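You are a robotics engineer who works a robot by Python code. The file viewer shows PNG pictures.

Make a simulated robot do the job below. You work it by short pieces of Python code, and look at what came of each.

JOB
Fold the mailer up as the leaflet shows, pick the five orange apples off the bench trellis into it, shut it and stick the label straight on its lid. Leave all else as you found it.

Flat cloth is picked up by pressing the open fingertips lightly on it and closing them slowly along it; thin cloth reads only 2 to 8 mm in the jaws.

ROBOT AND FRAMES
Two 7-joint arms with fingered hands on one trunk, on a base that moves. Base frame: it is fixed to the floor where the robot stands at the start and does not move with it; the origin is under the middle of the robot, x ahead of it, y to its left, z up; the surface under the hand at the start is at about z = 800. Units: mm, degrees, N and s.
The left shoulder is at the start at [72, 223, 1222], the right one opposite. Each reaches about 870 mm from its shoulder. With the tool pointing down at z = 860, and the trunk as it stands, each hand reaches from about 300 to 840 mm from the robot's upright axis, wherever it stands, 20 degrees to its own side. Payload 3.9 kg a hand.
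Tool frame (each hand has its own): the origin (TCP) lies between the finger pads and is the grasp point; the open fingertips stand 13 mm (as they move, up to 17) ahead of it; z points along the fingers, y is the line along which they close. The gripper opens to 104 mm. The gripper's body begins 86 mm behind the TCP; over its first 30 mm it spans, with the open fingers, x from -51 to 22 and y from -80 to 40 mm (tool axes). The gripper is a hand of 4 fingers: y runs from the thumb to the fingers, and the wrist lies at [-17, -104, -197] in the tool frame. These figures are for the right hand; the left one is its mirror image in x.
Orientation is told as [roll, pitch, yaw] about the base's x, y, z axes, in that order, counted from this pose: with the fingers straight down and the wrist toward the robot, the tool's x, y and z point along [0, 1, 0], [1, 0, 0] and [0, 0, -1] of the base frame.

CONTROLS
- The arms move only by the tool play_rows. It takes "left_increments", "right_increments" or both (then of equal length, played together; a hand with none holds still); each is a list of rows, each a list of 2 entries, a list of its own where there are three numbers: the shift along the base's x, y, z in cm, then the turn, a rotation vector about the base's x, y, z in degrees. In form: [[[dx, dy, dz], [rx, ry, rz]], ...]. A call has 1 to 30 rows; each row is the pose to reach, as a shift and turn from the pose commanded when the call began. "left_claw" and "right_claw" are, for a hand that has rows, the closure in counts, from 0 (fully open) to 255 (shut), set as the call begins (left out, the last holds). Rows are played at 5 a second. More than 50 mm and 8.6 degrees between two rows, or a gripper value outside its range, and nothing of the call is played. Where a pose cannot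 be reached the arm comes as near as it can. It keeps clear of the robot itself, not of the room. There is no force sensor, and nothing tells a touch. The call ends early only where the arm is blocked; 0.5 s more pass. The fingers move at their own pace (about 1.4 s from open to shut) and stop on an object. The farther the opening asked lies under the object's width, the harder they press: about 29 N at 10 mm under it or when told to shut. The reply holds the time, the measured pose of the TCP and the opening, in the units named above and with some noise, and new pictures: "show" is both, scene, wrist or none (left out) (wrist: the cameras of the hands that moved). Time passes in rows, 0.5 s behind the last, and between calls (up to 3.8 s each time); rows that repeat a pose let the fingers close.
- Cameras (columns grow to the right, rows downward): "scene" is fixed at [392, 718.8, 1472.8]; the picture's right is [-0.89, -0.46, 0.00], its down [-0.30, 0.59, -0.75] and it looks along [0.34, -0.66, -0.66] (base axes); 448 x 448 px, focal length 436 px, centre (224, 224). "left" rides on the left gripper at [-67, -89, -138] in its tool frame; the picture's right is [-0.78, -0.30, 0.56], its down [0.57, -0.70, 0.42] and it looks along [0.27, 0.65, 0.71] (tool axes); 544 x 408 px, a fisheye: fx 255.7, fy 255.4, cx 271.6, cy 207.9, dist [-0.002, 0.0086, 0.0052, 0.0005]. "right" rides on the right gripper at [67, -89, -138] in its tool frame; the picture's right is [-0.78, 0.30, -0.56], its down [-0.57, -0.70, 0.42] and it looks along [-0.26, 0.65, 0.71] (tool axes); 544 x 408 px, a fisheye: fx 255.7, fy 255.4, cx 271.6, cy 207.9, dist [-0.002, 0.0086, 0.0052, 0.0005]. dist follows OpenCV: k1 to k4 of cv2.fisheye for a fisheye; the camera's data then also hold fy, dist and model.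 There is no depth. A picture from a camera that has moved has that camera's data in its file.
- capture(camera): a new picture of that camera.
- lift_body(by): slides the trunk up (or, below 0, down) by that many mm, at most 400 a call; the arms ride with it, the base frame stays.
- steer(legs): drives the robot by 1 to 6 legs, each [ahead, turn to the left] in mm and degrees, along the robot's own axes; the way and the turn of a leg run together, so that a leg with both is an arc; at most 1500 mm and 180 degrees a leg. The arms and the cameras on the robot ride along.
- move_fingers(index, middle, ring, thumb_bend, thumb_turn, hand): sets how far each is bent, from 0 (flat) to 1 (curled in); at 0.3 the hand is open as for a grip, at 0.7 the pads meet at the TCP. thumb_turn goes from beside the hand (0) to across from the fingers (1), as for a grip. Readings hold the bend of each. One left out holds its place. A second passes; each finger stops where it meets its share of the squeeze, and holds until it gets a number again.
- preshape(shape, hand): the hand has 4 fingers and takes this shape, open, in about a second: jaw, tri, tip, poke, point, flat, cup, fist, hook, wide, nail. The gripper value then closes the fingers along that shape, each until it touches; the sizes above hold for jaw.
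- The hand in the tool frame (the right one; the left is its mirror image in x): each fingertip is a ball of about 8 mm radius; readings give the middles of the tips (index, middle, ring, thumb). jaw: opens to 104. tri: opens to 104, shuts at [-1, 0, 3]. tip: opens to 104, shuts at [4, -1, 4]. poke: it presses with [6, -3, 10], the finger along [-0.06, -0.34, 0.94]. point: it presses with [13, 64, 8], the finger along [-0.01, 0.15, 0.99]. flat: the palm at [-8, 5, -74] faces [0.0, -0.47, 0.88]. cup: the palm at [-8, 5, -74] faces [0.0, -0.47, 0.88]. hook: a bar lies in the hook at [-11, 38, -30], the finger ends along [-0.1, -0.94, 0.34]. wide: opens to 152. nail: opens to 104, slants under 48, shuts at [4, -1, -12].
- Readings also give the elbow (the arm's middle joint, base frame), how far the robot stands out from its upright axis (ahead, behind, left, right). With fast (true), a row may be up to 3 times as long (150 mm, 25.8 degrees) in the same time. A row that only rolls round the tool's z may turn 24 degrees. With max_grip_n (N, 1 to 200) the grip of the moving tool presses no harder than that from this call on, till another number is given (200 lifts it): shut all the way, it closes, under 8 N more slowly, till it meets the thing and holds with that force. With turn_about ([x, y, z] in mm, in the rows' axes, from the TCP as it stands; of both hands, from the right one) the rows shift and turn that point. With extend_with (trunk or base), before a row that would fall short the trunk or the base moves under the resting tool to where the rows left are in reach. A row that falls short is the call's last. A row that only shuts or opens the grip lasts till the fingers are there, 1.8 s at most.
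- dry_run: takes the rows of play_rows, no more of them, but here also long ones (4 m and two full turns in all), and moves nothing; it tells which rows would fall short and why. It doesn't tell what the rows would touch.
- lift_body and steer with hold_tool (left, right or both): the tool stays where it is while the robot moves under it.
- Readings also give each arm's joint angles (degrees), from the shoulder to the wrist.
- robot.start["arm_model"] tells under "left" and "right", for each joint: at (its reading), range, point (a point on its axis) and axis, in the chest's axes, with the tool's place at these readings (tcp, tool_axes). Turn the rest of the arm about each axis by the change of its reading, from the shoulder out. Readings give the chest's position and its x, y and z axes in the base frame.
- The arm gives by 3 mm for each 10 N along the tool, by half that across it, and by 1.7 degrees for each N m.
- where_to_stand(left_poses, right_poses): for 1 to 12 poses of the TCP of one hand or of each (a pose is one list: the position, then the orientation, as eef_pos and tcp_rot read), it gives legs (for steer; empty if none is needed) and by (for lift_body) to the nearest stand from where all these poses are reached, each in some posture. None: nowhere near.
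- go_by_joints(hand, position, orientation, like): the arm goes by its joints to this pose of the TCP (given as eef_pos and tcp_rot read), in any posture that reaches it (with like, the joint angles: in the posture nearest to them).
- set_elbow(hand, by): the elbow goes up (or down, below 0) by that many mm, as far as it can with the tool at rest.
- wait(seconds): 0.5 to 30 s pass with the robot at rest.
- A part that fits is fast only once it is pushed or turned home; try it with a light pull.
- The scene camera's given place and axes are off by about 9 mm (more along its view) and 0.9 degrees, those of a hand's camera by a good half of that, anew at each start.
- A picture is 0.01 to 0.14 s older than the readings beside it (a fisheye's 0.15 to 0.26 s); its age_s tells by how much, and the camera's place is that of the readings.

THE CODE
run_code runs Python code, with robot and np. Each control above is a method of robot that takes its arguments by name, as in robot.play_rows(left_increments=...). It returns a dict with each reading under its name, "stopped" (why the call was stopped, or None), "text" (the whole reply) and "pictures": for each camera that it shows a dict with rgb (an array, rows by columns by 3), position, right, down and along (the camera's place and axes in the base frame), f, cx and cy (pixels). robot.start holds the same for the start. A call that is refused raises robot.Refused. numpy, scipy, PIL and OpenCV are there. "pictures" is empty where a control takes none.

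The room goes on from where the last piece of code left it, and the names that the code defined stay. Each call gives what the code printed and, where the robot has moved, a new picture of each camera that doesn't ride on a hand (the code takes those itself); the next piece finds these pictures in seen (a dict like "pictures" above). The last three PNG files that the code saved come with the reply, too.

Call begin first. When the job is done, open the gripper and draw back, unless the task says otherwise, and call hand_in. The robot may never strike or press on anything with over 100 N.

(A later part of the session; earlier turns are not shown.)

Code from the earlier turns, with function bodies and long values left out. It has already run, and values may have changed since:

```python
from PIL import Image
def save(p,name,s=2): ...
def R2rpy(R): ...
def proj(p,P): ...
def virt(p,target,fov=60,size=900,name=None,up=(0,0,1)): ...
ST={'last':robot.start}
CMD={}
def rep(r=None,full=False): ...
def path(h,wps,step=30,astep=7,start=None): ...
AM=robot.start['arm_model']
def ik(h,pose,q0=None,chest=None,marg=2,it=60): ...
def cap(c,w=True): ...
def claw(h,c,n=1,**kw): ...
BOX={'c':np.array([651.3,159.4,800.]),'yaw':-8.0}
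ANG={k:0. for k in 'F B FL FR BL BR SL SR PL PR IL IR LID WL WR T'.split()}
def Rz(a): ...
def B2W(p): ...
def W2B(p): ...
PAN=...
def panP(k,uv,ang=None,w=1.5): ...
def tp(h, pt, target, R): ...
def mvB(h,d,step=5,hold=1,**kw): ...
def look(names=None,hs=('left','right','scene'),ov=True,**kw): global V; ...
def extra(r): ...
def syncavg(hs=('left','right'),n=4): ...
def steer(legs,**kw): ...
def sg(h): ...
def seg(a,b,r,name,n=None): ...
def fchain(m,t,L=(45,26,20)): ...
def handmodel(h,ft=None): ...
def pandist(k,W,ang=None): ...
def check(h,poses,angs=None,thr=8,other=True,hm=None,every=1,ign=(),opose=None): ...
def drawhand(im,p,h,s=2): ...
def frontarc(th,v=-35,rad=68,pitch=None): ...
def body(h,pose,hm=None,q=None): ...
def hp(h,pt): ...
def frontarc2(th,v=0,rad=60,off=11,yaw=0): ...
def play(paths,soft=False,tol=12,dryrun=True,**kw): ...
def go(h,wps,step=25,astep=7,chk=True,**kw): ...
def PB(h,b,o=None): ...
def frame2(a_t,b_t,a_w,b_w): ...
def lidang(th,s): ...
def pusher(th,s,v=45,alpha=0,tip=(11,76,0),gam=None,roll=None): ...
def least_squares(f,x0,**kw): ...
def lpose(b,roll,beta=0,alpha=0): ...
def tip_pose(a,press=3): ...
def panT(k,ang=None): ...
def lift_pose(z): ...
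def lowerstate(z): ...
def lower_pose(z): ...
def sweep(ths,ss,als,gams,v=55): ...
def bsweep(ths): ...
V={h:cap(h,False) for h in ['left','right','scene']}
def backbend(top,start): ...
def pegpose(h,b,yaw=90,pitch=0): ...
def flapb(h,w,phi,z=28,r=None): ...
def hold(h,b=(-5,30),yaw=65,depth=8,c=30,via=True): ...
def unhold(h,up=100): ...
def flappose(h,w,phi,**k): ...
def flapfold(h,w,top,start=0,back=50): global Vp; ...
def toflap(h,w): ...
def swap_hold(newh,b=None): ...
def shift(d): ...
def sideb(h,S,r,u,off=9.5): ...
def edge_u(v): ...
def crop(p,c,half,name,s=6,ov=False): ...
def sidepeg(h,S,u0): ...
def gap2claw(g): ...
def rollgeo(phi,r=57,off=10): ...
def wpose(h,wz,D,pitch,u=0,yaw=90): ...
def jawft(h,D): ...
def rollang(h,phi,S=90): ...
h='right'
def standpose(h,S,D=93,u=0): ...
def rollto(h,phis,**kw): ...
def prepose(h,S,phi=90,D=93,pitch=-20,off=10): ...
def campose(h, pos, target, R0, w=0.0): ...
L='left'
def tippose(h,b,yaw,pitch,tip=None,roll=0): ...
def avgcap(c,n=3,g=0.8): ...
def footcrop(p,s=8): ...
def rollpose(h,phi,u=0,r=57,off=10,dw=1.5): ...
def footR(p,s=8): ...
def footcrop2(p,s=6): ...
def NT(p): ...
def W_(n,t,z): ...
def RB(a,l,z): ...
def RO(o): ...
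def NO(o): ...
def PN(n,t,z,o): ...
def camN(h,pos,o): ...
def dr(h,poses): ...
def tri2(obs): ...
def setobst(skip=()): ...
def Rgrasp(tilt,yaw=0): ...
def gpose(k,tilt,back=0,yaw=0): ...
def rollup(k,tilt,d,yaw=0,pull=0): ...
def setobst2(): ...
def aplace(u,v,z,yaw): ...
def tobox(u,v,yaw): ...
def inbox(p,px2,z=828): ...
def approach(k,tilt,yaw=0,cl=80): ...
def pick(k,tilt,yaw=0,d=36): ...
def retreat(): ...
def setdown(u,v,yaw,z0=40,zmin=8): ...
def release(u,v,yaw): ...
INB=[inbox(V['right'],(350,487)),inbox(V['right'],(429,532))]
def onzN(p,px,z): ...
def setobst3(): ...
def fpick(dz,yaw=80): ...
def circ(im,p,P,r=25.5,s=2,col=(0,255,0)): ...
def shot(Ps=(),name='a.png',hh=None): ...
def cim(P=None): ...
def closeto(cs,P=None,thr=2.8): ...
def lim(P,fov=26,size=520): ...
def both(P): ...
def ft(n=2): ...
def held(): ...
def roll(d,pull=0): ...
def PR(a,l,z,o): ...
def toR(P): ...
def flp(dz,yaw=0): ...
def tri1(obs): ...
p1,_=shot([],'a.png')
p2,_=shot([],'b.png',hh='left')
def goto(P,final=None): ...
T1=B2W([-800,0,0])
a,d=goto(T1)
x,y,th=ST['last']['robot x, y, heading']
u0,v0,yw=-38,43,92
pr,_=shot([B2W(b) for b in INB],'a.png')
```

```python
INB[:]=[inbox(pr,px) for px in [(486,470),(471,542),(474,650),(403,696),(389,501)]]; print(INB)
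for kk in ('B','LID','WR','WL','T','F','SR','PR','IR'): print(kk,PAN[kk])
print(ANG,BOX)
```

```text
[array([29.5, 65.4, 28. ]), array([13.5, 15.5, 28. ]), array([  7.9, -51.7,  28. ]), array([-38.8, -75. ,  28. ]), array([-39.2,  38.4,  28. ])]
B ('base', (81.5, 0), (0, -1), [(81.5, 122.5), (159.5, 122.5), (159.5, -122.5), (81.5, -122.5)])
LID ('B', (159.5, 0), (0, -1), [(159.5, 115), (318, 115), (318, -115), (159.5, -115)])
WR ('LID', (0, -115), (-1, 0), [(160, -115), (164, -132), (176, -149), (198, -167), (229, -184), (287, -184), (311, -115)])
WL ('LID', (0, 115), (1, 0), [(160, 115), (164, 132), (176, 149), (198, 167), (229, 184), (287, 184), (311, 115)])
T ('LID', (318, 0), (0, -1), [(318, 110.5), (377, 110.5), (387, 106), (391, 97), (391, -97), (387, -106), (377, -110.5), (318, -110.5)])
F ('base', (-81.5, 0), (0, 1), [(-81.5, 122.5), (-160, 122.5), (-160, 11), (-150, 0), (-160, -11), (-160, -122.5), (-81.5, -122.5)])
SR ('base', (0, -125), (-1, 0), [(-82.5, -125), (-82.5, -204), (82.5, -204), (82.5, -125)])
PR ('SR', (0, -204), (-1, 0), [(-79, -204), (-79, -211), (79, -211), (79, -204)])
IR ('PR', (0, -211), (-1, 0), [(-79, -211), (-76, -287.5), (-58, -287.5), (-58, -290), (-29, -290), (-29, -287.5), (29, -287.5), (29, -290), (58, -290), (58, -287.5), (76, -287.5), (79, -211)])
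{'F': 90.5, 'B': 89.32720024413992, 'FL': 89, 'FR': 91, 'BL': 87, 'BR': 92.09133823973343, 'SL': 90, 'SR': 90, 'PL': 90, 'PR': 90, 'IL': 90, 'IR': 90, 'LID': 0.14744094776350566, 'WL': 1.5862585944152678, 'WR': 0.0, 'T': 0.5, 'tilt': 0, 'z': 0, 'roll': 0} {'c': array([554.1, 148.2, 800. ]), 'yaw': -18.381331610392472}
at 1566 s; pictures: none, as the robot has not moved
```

```python
look(('x','y','yaw','LID'),hs=('left','right','scene'),rng=(6,3),keys=['F','B','LID','T','WL','WR','SL','SR'])
setobst2()
def panframe(k,uv,ang=None):
    R,t=panT(k,ang); return panP(k,uv,ang)[0],Rz(BOX['yaw'])@R
def tuckpinch(hh,v,rad,ang=None,back=0,yaw=0):
    P,R=panframe('T',(318+rad,v),ang)      # R[:,0] radial, R[:,2] inner normal
    z=-R[:,0]; y=-R[:,2]; x=np.cross(y,z); return tp(hh,(0,0,3.5+back),P,np.c_[x,y,z])
def wingpush(hh,th,yaw,rad=50,z=178,off=0,tilt=0,ang=None):
    k='WL' if hh=='left' else 'WR'; s=sg(hh); a=dict(ang or ANG); a[k]=th
    P=panP(k,(160+z-80,s*(115+rad)),a,w=-8-off)[0]
    t=np.radians(tilt); zz=np.array([np.cos(t),0,-np.sin(t)]); y=np.array([0,s,0.]); R=Rz(BOX['yaw']-s*yaw)@np.c_[np.cross(y,zz),y,zz]
    return tp(hh,hp(hh,(-11,FY,3.5)),P,R)
FY=50
A6=dict(ANG); A6['LID']=-6
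print(W2B(tuckpinch(L,-88,14)[0]),R2rpy(tuckpinch(L,-88,14)[1]),W2B(tuckpinch(L,-88,14,A6)[0]))
for th,yw in ((0,85),(45,60),(90,30),(120,15)):
    g=wingpush(h,th,yw,ang=A6,tilt=15); print(th,np.round(W2B(g[0])),np.round(R2rpy(g[1])),ik(h,g)[1],np.round(ik(h,g)[0]))
rep(full=True)
w=path(L,[PB(L,[-20,200,340],[0,0,-20]),PB(L,[60,-40,350],[0,0,0]),tuckpinch(L,-88,14,back=85),tuckpinch(L,-88,14)],35,7); print(len(w),dr(L,w[:30])); check(L,w,other=False)
```

```text
fit {'x': 554.8, 'y': 147.8, 'yaw': -18.6, 'LID': 0.7} med res 0.48 {'F': 25, 'T': 52, 'WL': 78, 'SL': 50, 'SR': 19, 'WR': 18, 'LID': 2}
[ 82.3 -88.  255.5] [  0.   -0.5 -18.6] [102.7 -88.  254.3]
0 [  53. -161.  188.] [ 75.   0. -24.] 0.013843692674508528 [  1.  26.   3. 113.  80. -52.  34.]
45 [  22. -133.  192.] [ 75.   0. -49.] 0.0038758225575184235 [-15.   2.  -9. 131.  27. -41.  57.]
90 [ 19. -81. 195.] [ 75.   0. -79.] 0.009565384528650566 [-28. -21. -29. 117. -64. -26. 117.]
120 [ 33. -50. 194.] [ 75.   0. -94.] 0.007408310477694471 [-19. -21. -32. 104. -92. -46. 148.]
left [ 552.6  575.4 1061.1] [  0.    0.1 -48.7] gap 92.1 err [ 0.9 -0.1 -0.4] [ 0.  -0.   0.1]
   j [-31.3, 65.1, 45.1, 115.5, -84.0, 77.7, 150.3] elb [203.3, 789.0, 1131.5] bend [0.35, 0.35, 0.35, 0.34, 0.98] tips [[-12.3, 52.4, 3.4], [11.0, 52.5, 4.0], [33.6, 52.8, 0.3], [-0.3, -53.7, 2.7]]
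right [520.7 147.7 963.2] [ 0.1  0.1 41.5] gap 55.4 err [-2.2  0.8 -0.3] [ 0.   0.1 -0.1]
   j [30.7, 37.5, -36.6, 125.2, 51.9, -78.7, 5.2] elb [181.5, -107.6, 1026.5] bend [0.49, 0.49, 0.48, 0.49, 0.99] tips [[9.3, 34.8, 3.3], [-10.7, 35.9, 3.1], [-33.4, 35.4, -0.2], [-0.1, -37.6, 3.2]]
t 1567.0 base [67.3, 319.6, -18.4] chest [64.0, 321.3, 1215.1] stopped None
21 left hand would fall short: row 6, 7, 8, 9, 10, 11, 12, 13, 14, 15, 16, 17, 18, 19, 20, 21 (row 6: joint 6, 7 at its end (1 is at the shoulder); short by 20.0 mm and 1.0 degrees; the last pose is in reach with the trunk moved by -
check left 21 {'IK': (-206.6, 19)} q [-64. 145.  65. 129.  42. -37. 113.]
at 1567 s; pictures: scene, left.png, right.png, scene.png
```

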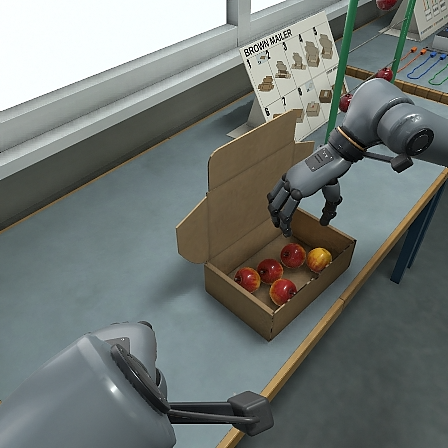

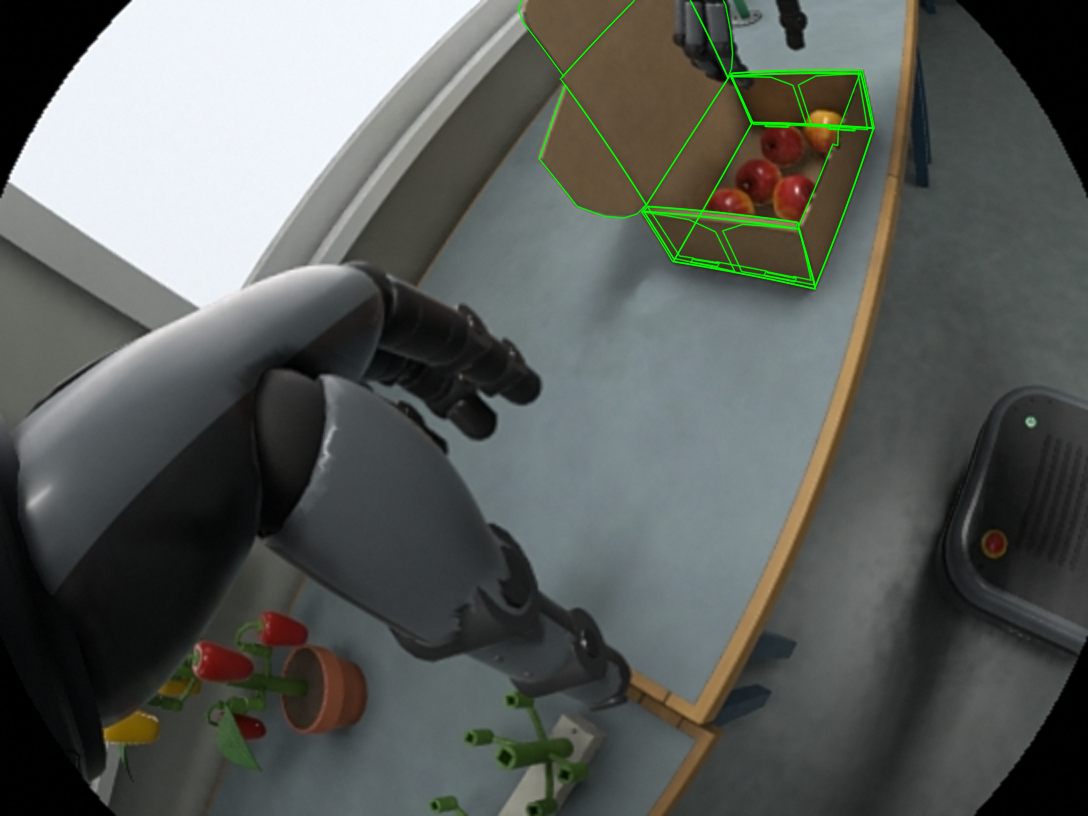

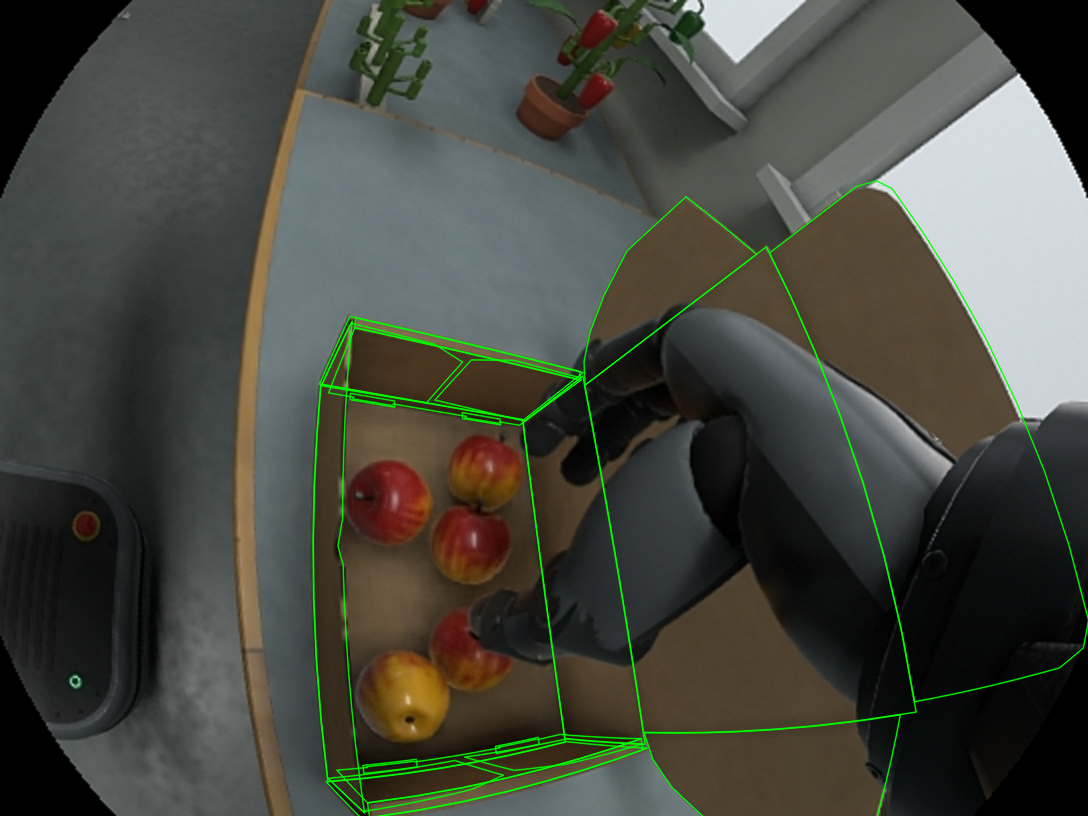

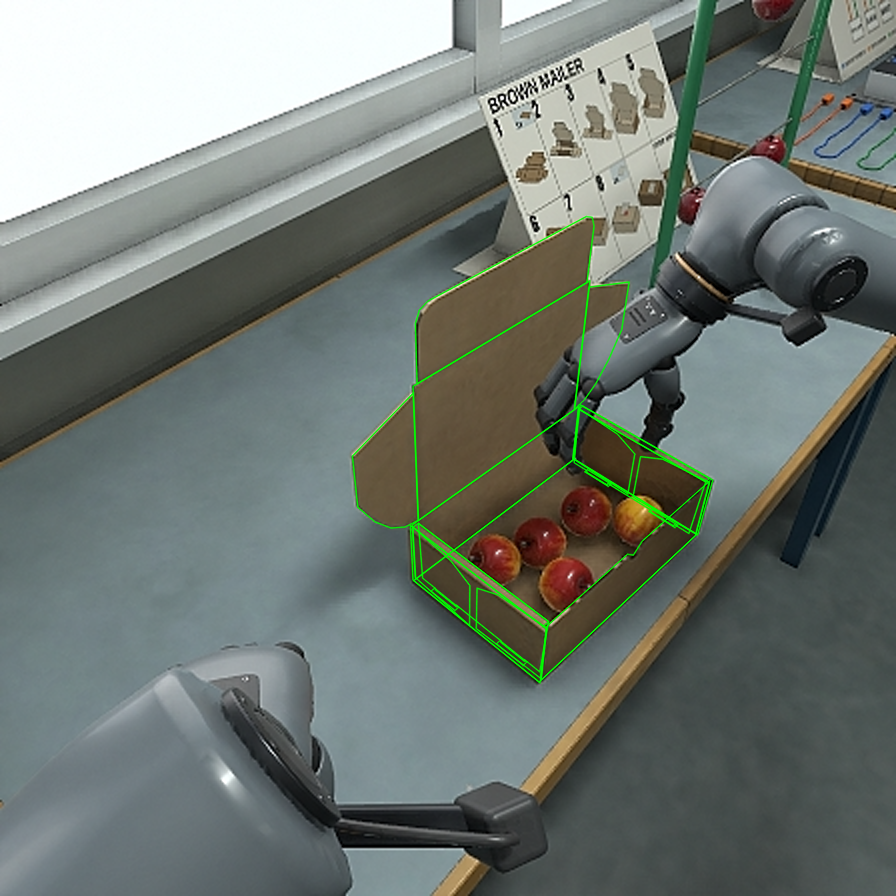

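```python
go(h,[PB(h,[-70,-150,190],[0,0,50]),PB(h,[-60,-300,170],[0,0,40])],step=25)
r=robot.lift_body(by=170); ST['last']=r; print(extra(r),r['stopped']); syncavg(n=2); rep()
seed=np.array([30,0,40,100,0,-100,-40.])
for ps in (PB(L,[-40,300,380],[0,0,-10]),tuckpinch(L,-88,14,back=75),tuckpinch(L,-88,14),tuckpinch(L,-88,14,A6)):
    q,e=ik(L,ps,seed); print(np.round(q),round(e,1))
print([ (j['range']) for j in robot.start['arm_model']['left']['joints']] if 'joints' in robot.start['arm_model']['left'] else robot.start['arm_model']['left'].keys())
```

```text
check right 13 {} q [ -8.  55.  11. 132.  71. -77. -11.]
[] None
left [ 553.1  576.  1231.6] [  0.    0.1 -48.8] gap 92.1 err [0. 0. 0.] [-0.   0.  -0.1]
right [ 401.9 -117.1 1140.8] [ 0.1 -0.1 21.4] gap 55.4 err [ 0.3  0.1 -0.2] [ 0. -0. -0.]
t 1573.6 base [67.3, 319.6, -18.4] chest [64.4, 321.0, 1384.7] stopped None
[  28.  -20.   25.  130.  -12. -113.  -34.] 0.0
[ 36. -21. -26.  78. -23. -87.  38.] 0.0
[ 30. -21. -27.  73. -26. -77.  40.] 0.0
[ 40. -21. -20.  63. -19. -80.  39.] 0.0
dict_keys(['at', 'range', 'point', 'axis', 'slides', 'tcp', 'tool_axes'])
at 1574 s; pictures: scene
```

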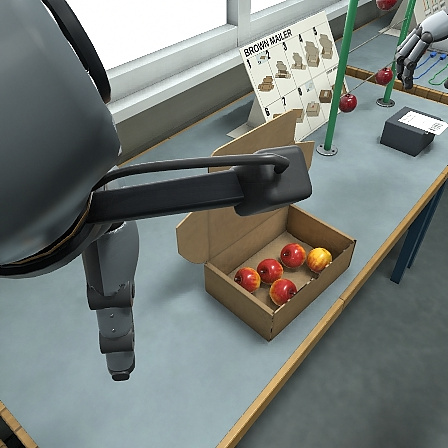

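```python
SC=np.array([392,718.8,1472.8])
for nm,p in (('p1',p1),('p2',p2)):
    print(nm,proj(p,SC[None]))
v1=virt(p2,SC,50,600); v2=virt(p1,SC,50,600)
Image.fromarray(np.hstack([v1['rgb'],v2['rgb']])).save('a.png')
print(AM['left']['range'])
go(L,[(CMD[L][0]+Rz(-18.4)@[40,-70,-70],CMD[L][1])],step=20); rep(full=True)
```

```text
p1 [[454.   34.7]]
p2 [[138.4 -11.3]]
[[-66.0, 170.0], [-23.0, 147.0], [-147.0, 147.0], [2.0, 144.0], [-164.0, 164.0], [-115.0, 115.0], [-172.0, 172.0]]
check left 6 {} q [-23.  70.  24. 118. -93.  64. 160.]
left [ 568.1  497.3 1160. ] [  0.    0.2 -48.8] gap 92.1 err [-0.9  0.3 -1.5] [ 0.1  0.1 -0. ]
   j [-23.3, 69.8, 24.0, 118.5, -93.4, 63.8, 160.5] elb [241.1, 786.3, 1299.4] bend [0.35, 0.35, 0.35, 0.34, 0.98] tips [[-12.3, 52.4, 3.4], [11.0, 52.5, 4.0], [33.6, 52.8, 0.3], [-0.3, -53.7, 2.7]]
right [ 402.2 -117.3 1140.7] [ 0.1 -0.1 21.4] gap 55.4 err [ 0.6 -0.1 -0.3] [ 0. -0. -0.]
   j [-8.0, 54.4, 11.2, 131.9, 70.8, -77.4, -11.2] elb [-19.5, -136.1, 1221.9] bend [0.49, 0.49, 0.48, 0.49, 0.99] tips [[9.3, 34.8, 3.3], [-10.7, 35.9, 3.1], [-33.4, 35.4, -0.2], [-0.1, -37.6, 3.2]]
t 1575.2 base [67.3, 319.6, -18.4] chest [64.8, 320.8, 1384.7] stopped None
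at 1575 s; pictures: scene, a.png
```

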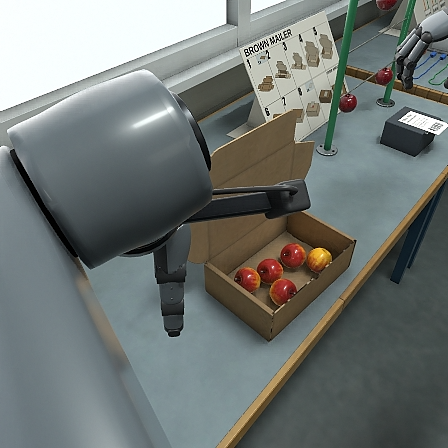

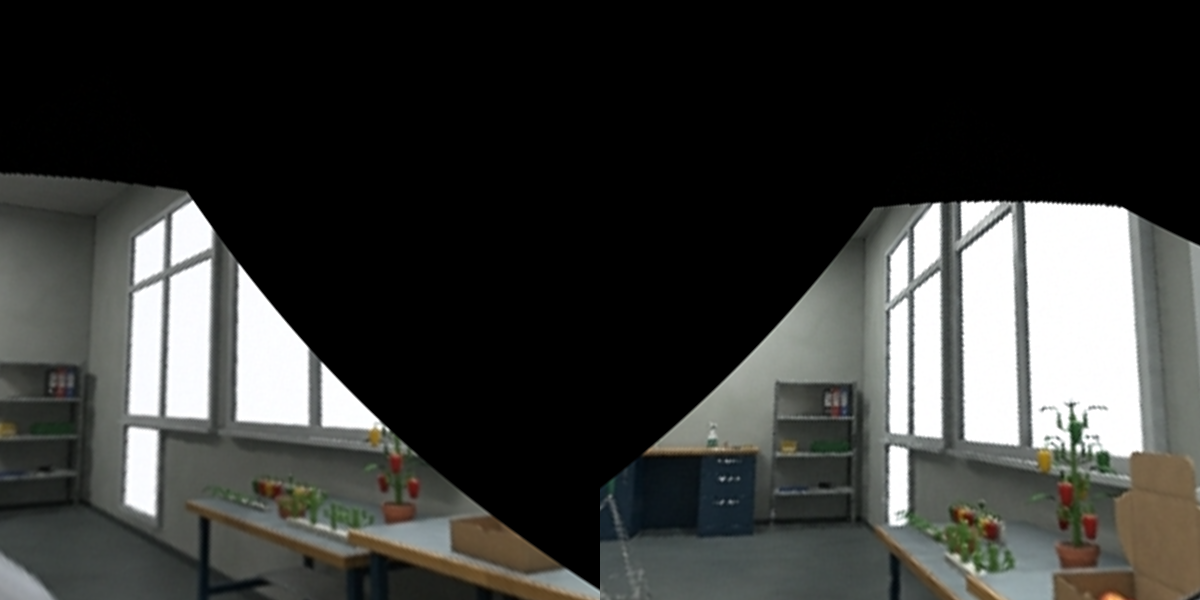

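```python
def gbj(hh,pose,like):
    r=robot.go_by_joints(hand=hh,position=[float(x) for x in pose[0]],orientation=[float(x) for x in R2rpy(pose[1])],like=[float(x) for x in like]); ST['last']=r; print(extra(r),r['stopped']); syncavg(n=2); rep(full=True)
ps=PB(L,[-60,370,380],[0,0,-20]); q,e=ik(L,ps,[10,25,0,120,-20,-100,0]); print(np.round(q),e)
gbj(L,ps,q)
```

```text
[  12.   14.   25.  131.   35. -113.  -18.] 0.0017954477470952842
[] None
left [ 616.9  518.  1179.5] [  0.2  -0.2 -38.7] gap 92.1 err [-0.1  0.   0. ] [-0. -0.  0.]
   j [-8.5, 51.3, 18.9, 133.3, 62.0, -83.5, 3.6] elb [265.1, 736.0, 1212.6] bend [0.35, 0.35, 0.35, 0.34, 0.98] tips [[-12.3, 52.4, 3.4], [11.0, 52.5, 4.0], [33.7, 53.3, -0.1], [-0.3, -53.7, 2.7]]
right [ 401.9 -117.2 1140.9] [ 0.1 -0.1 21.4] gap 55.4 err [-0.1  0.   0. ] [ 0. -0. -0.]
   j [-8.1, 54.3, 11.1, 131.9, 70.7, -77.3, -11.3] elb [-19.5, -136.1, 1221.9] bend [0.49, 0.49, 0.48, 0.49, 0.99] tips [[9.3, 34.8, 3.3], [-10.7, 35.9, 3.1], [-33.4, 35.4, -0.2], [-0.1, -37.6, 3.2]]
t 1581.5 base [67.3, 319.6, -18.4] chest [64.6, 320.7, 1385.8] stopped None
at 1581 s; pictures: scene
```

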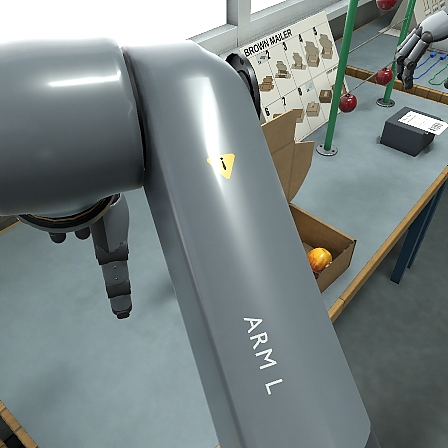

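```python
claw(h,30,2,max_grip_n=30); claw(L,110,2,max_grip_n=30); FY=float(ST['last']['right_fingertips'][1][1]); print(FY)
g=wingpush(h,0,85,off=22,tilt=20); pre=(g[0]-70*g[1][:,2],g[1])
w=path(h,[PB(h,[-10,-300,240],[35,0,10]),pre],28,7); print(len(w),dr(h,w[:30])); check(h,w); play({h:w})
w=path(L,[PB(L,[40,150,370],[0,0,-10]),tuckpinch(L,-88,14,back=95)],30,7); print(len(w),dr(L,w[:30])); check(L,w); play({L:w})
check(L,[tuckpinch(L,-88,14,back=b) for b in (60,30,0)])
look(('x','y','yaw','LID','T'),hs=('left','right'),rng=(6,3),keys=['F','B','LID','T','WL','WR','SL','SR']); rep(full=True)
```

```text
54.2
13 ok
check right 13 {} q [  3.  22.   9.  89.  89. -57.   4.]
18 ok
check left 18 {} q [ 55.  10. -53.  88.  16. -93.  66.]
check left 3 {} q [ 50.  10. -61.  82.  13. -81.  72.]
fit {'x': 552.9, 'y': 146.3, 'yaw': -18.3, 'LID': 0.0, 'T': 1.4} med res 0.55 {'F': 1, 'LID': 2, 'T': 51, 'WL': 37, 'WR': 44, 'SL': 5, 'SR': 43}
left [ 602.4   39.5 1150.8] [ -0.3  -0.3 -18.7] gap 59.8 err [-1.6  1.2  0.3] [-0.2  0.3 -0.1]
   j [55.8, 11.3, -54.1, 89.4, 18.4, -92.2, 67.9] elb [450.6, 415.9, 1237.7] bend [0.47, 0.47, 0.47, 0.47, 1.0] tips [[-10.4, 37.3, 3.9], [10.4, 37.5, 3.3], [33.7, 38.2, 0.6], [-0.5, -37.8, 3.2]]
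right [ 533.7  -84.9 1014.2] [ 70.    0.4 -23.3] gap 92.0 err [-0.7 -1.8  0.7] [0.2 0.4 0.3]
   j [2.7, 22.1, 8.7, 89.2, 88.8, -57.3, 4.8] elb [68.1, -34.6, 1122.7] bend [0.35, 0.35, 0.35, 0.33, 0.98] tips [[11.9, 52.5, 3.9], [-11.2, 54.2, 4.2], [-34.2, 54.4, 0.4], [-0.4, -54.8, 3.2]]
t 1591.8 base [67.3, 319.6, -18.4] chest [64.8, 320.3, 1385.6] stopped None
at 1592 s; pictures: scene, left.png, right.png
```

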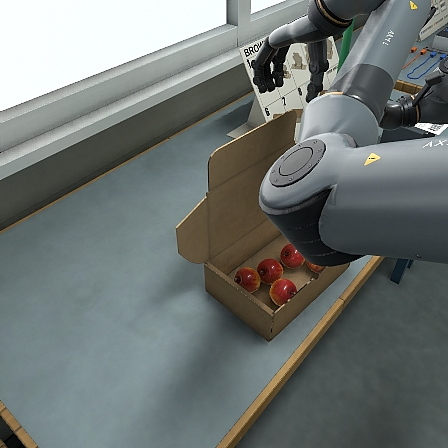

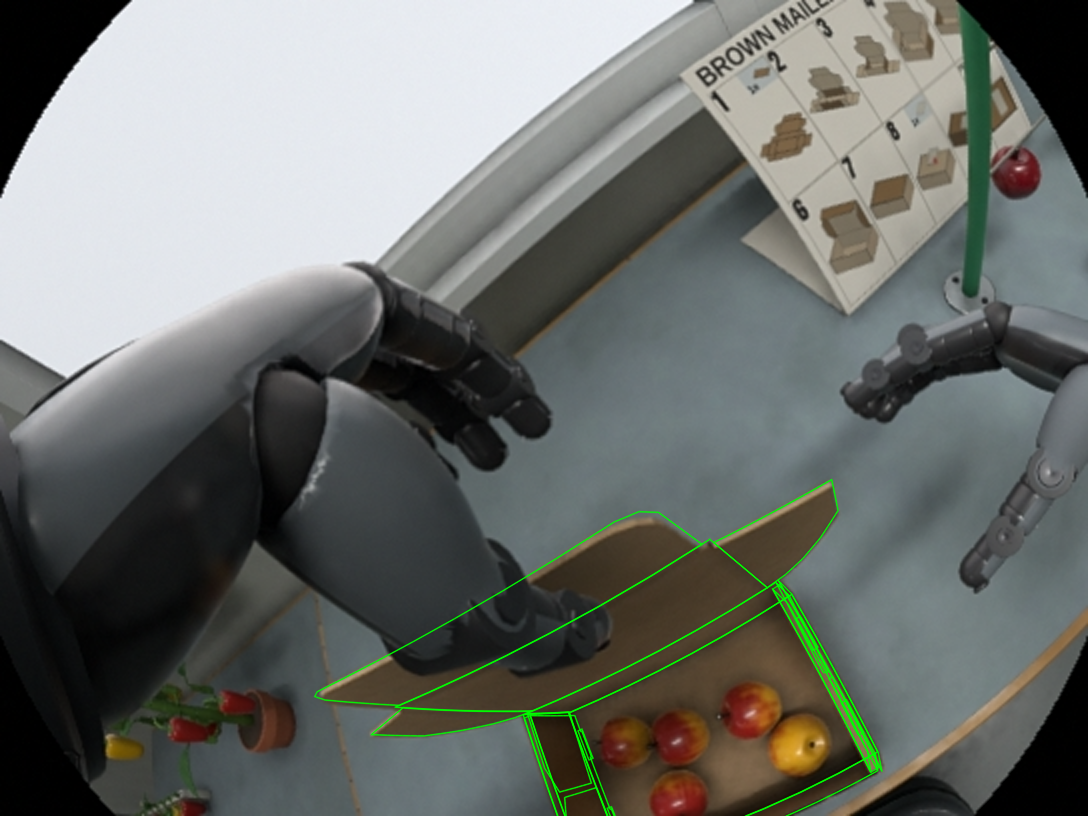

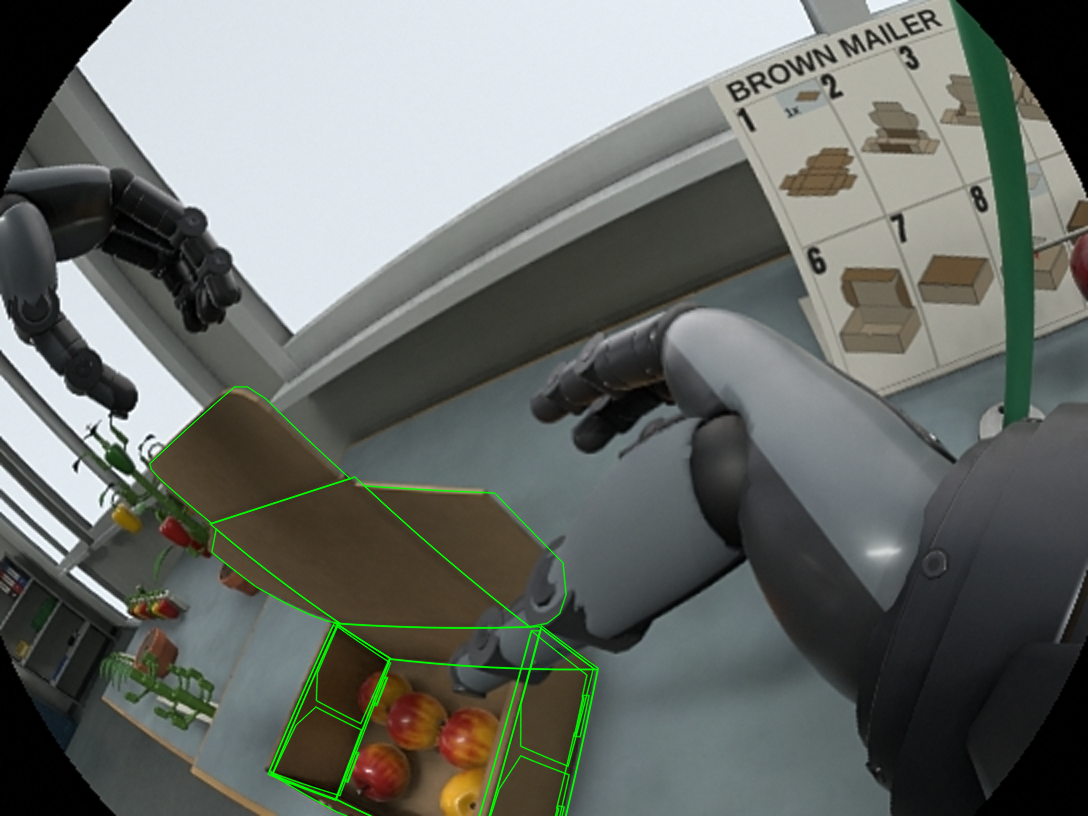

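```python
go(L,[tuckpinch(L,-88,14)],step=12,chk=False); claw(L,255,2,max_grip_n=25); print(ST['last']['left_finger_gap'],ST['last']['left_fingertips'])
A6=dict(ANG); A6['LID']=-6; A6['T']=0
go(L,[tuckpinch(L,-88,14,A6)],step=5,astep=2,chk=False); ANG.update(LID=-6,T=0)
def wyaw(th): return np.interp(th,[0,45,90,125],[85,62,35,22])
def wingarc(hh,a,b,**kw):
    ths=np.linspace(a,b,max(2,int(abs(b-a)/5)+1)); k='WL' if hh=='left' else 'WR'
    return [wingpush(hh,t,wyaw(t),tilt=20,**kw) for t in ths],[dict(ANG,**{k:t}) for t in ths]
w,an=wingarc(h,0,122); check(h,w,an,thr=3); print(dr(h,path(h,[wingpush(h,0,85,off=14,tilt=20)],30)+w))
go(h,[wingpush(h,0,85,off=14,tilt=20),wingpush(h,0,85,off=2,tilt=20)],step=12)
w,an=wingarc(h,0,45); play({h:w+[w[-1]]}); ANG['WR']=40
look(None,hs=('left','right')); rep(full=True)
```

```text
0.0 [[-6.7, 4.4, 3.7], [10.4, 4.9, 3.9], [30.4, 3.6, 1.0], [0.5, -9.1, 2.2]]
check right 25 {'WR/index2': (-5.5, 0), 'WR/index3': (-3.4, 5), 'WR/indextip': (-6.4, 23), 'WR/middle2': (2.9, 0), 'WR/middle3': (1.5, 0), 'WR/middletip': (-0.5, 24), 'WR/ring3': (1.7, 0), 'WR/ringtip': (1.7, 0), 'IK': (-6.1, 17)} q [-14.  -3. -31.  86. -90. -42. 170.]
ok
check right 7 {'WR/indextip': (-1.5, 6), 'WR/index3': (-1.3, 6), 'WR/index2': (-3.6, 6), 'WR/index1': (5.6, 6), 'WR/middle2': (4.8, 6), 'WR/middle3': (3.5, 6), 'WR/middletip': (2.1, 6), 'WR/ring2': (6.1, 6), 'WR/ring3': (3.7, 6), 'WR/ringtip': (3.7, 6)} q [  1.  17.   3.  91.  84. -51.   4.]
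left [ 622.    30.1 1054.4] [  0.1   6.7 -18.6] gap 0.0 err [-0.9 -0.3  0.1] [ 0.1 -0.  -0.3]
   j [56.5, 8.7, -59.9, 73.1, 25.0, -80.2, 67.9] elb [442.1, 405.0, 1236.4] bend [0.7, 0.71, 0.71, 0.69, 1.0] tips [[-7.4, 2.9, 4.4], [11.2, 4.5, 4.0], [29.9, 5.2, 1.4], [0.3, -9.7, 2.9]]
right [527.8  15.  993.5] [ 70.1   0.3 -46.1] gap 91.5 err [-0.7 -1.2  1.3] [0.3 0.1 0.2]
   j [-17.1, 6.7, -8.9, 109.8, 47.6, -25.6, 32.7] elb [-3.2, 80.0, 1101.1] bend [0.35, 0.35, 0.35, 0.34, 0.98] tips [[11.9, 53.1, 4.1], [-10.8, 53.3, 3.4], [-34.2, 54.4, 0.4], [-0.4, -54.8, 3.2]]
t 1603.0 base [67.3, 319.6, -18.4] chest [64.5, 320.6, 1386.2] stopped None
at 1603 s; pictures: scene, left.png, right.png
```

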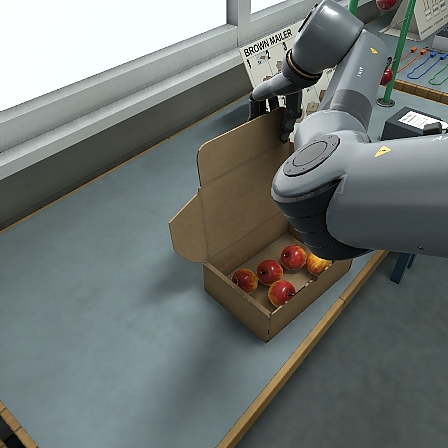

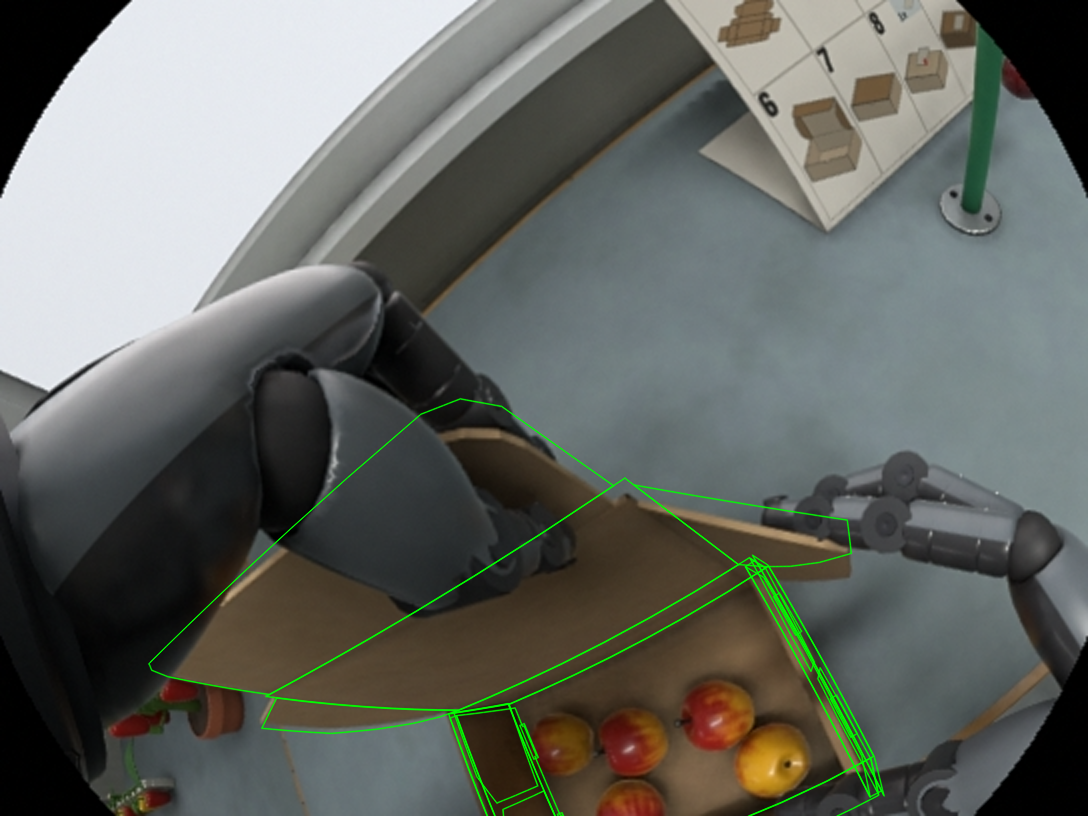

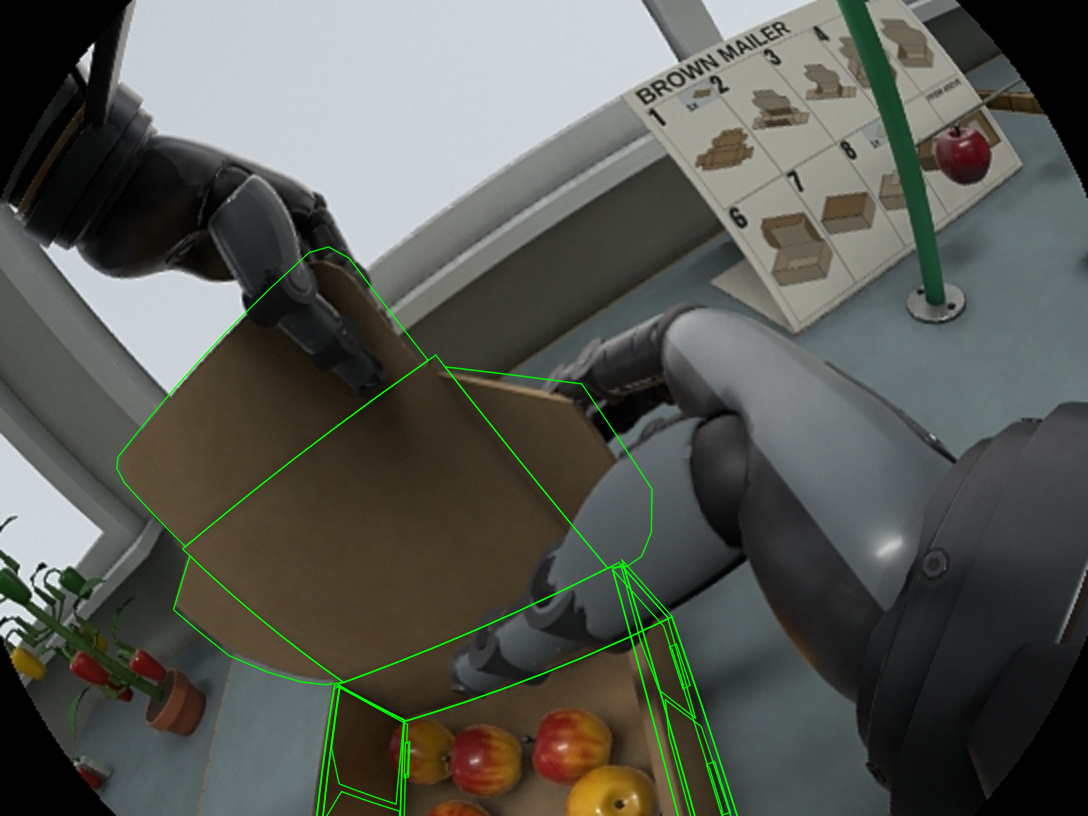

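```python
def wyaw(th): return np.interp(th,[0,45,90,125],[85,62,45,38])
w,an=wingarc(h,45,90); check(h,w,an,thr=3); play({h:w+[w[-1]]}); ANG.update(WR=95,LID=-4,T=0)
look(None,hs=('left','right')); rep(full=True)
```

```text
check right 10 {'WR/index2': (0.9, 0), 'WR/index3': (-2.9, 0), 'WR/indextip': (-6.7, 9), 'WR/middletip': (-0.9, 0)} q [-28. -21. -14. 108.  11. -14.  42.]
left [ 622.5   30.  1054.6] [ -0.3   6.9 -18.3] gap 0.0 err [-0.4 -0.4  0.3] [-0.2  0.3  0.1]
   j [56.5, 8.6, -59.7, 72.8, 25.2, -80.1, 67.9] elb [440.5, 403.9, 1237.7] bend [0.7, 0.71, 0.71, 0.69, 1.0] tips [[-7.4, 2.9, 4.4], [11.6, 5.8, 3.7], [29.9, 5.2, 1.4], [0.3, -9.7, 2.9]]
right [532.   62.2 995.1] [ 69.9   0.4 -63.5] gap 91.6 err [ 0.2 -0.7  0.4] [ 0.3  0.3 -0.2]
   j [-23.2, -1.7, -16.7, 95.9, -78.4, -3.7, 150.5] elb [-18.3, 137.3, 1111.7] bend [0.35, 0.34, 0.35, 0.34, 0.98] tips [[12.4, 52.3, 3.7], [-11.2, 53.6, 4.2], [-34.2, 54.4, 0.4], [-0.4, -54.8, 3.2]]
t 1608.2 base [67.3, 319.6, -18.4] chest [65.2, 320.9, 1386.0] stopped None
at 1608 s; pictures: scene, left.png, right.png
```

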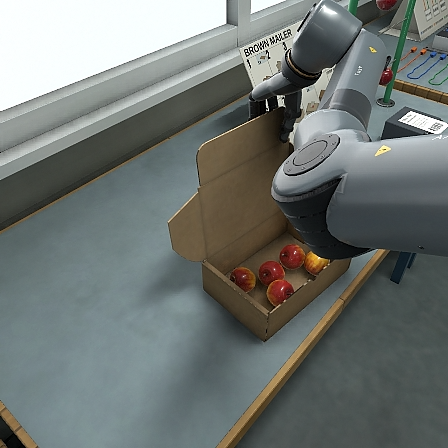

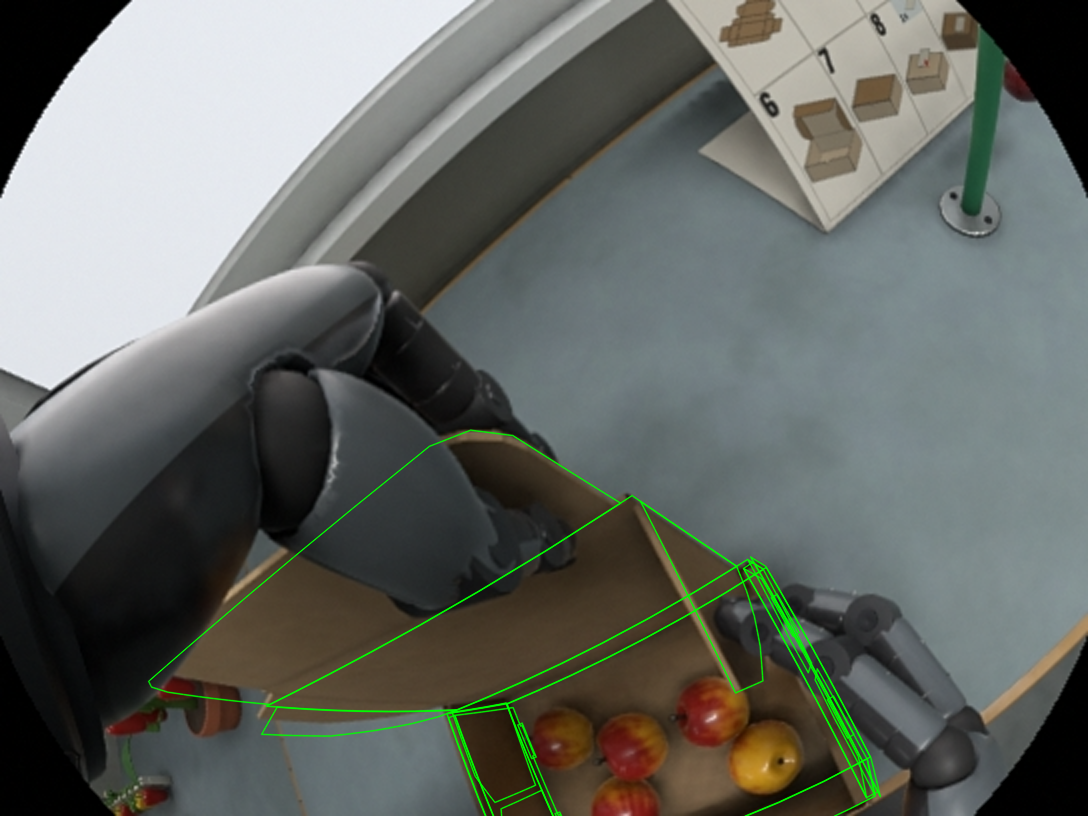

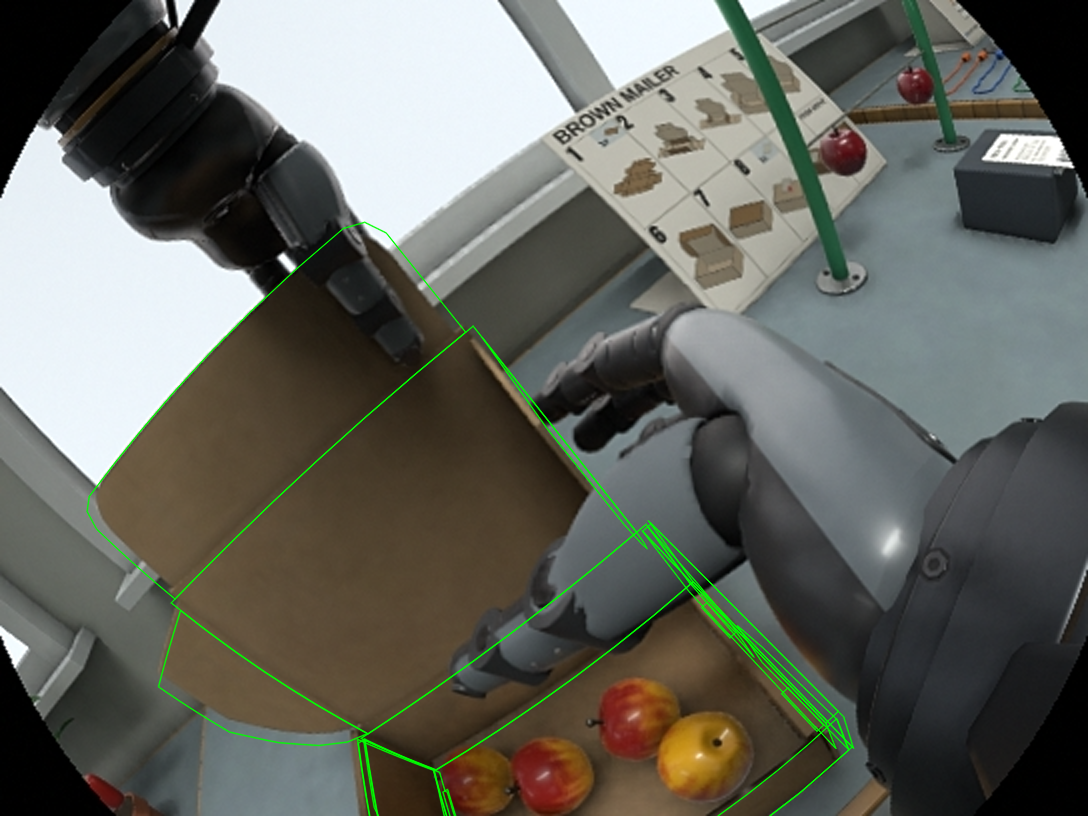

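```python
w,an=wingarc(h,90,110); play({h:w+[w[-1]]*2}); pa=cap(L)
w,an=wingarc(h,110,55); play({h:w}); ANG.update(WR=78)
look(('x','y','yaw','LID','T','WR'),hs=('left','right','scene'),rng=(10,6,3),keys=['F','B','LID','T','WL','WR','SL','SR']); V['scene']=pa; save(pa,'scene.png')
```

```text
fit {'x': 550.5, 'y': 143.3, 'yaw': -16.1, 'LID': -4.6, 'T': 1.0, 'WR': 76.3} med res 0.45 {'LID': 34, 'T': 61, 'WL': 68, 'WR': 31, 'SL': 15, 'SR': 22, 'F': 33}
at 1614 s; pictures: scene, left.png, right.png, scene.png
```

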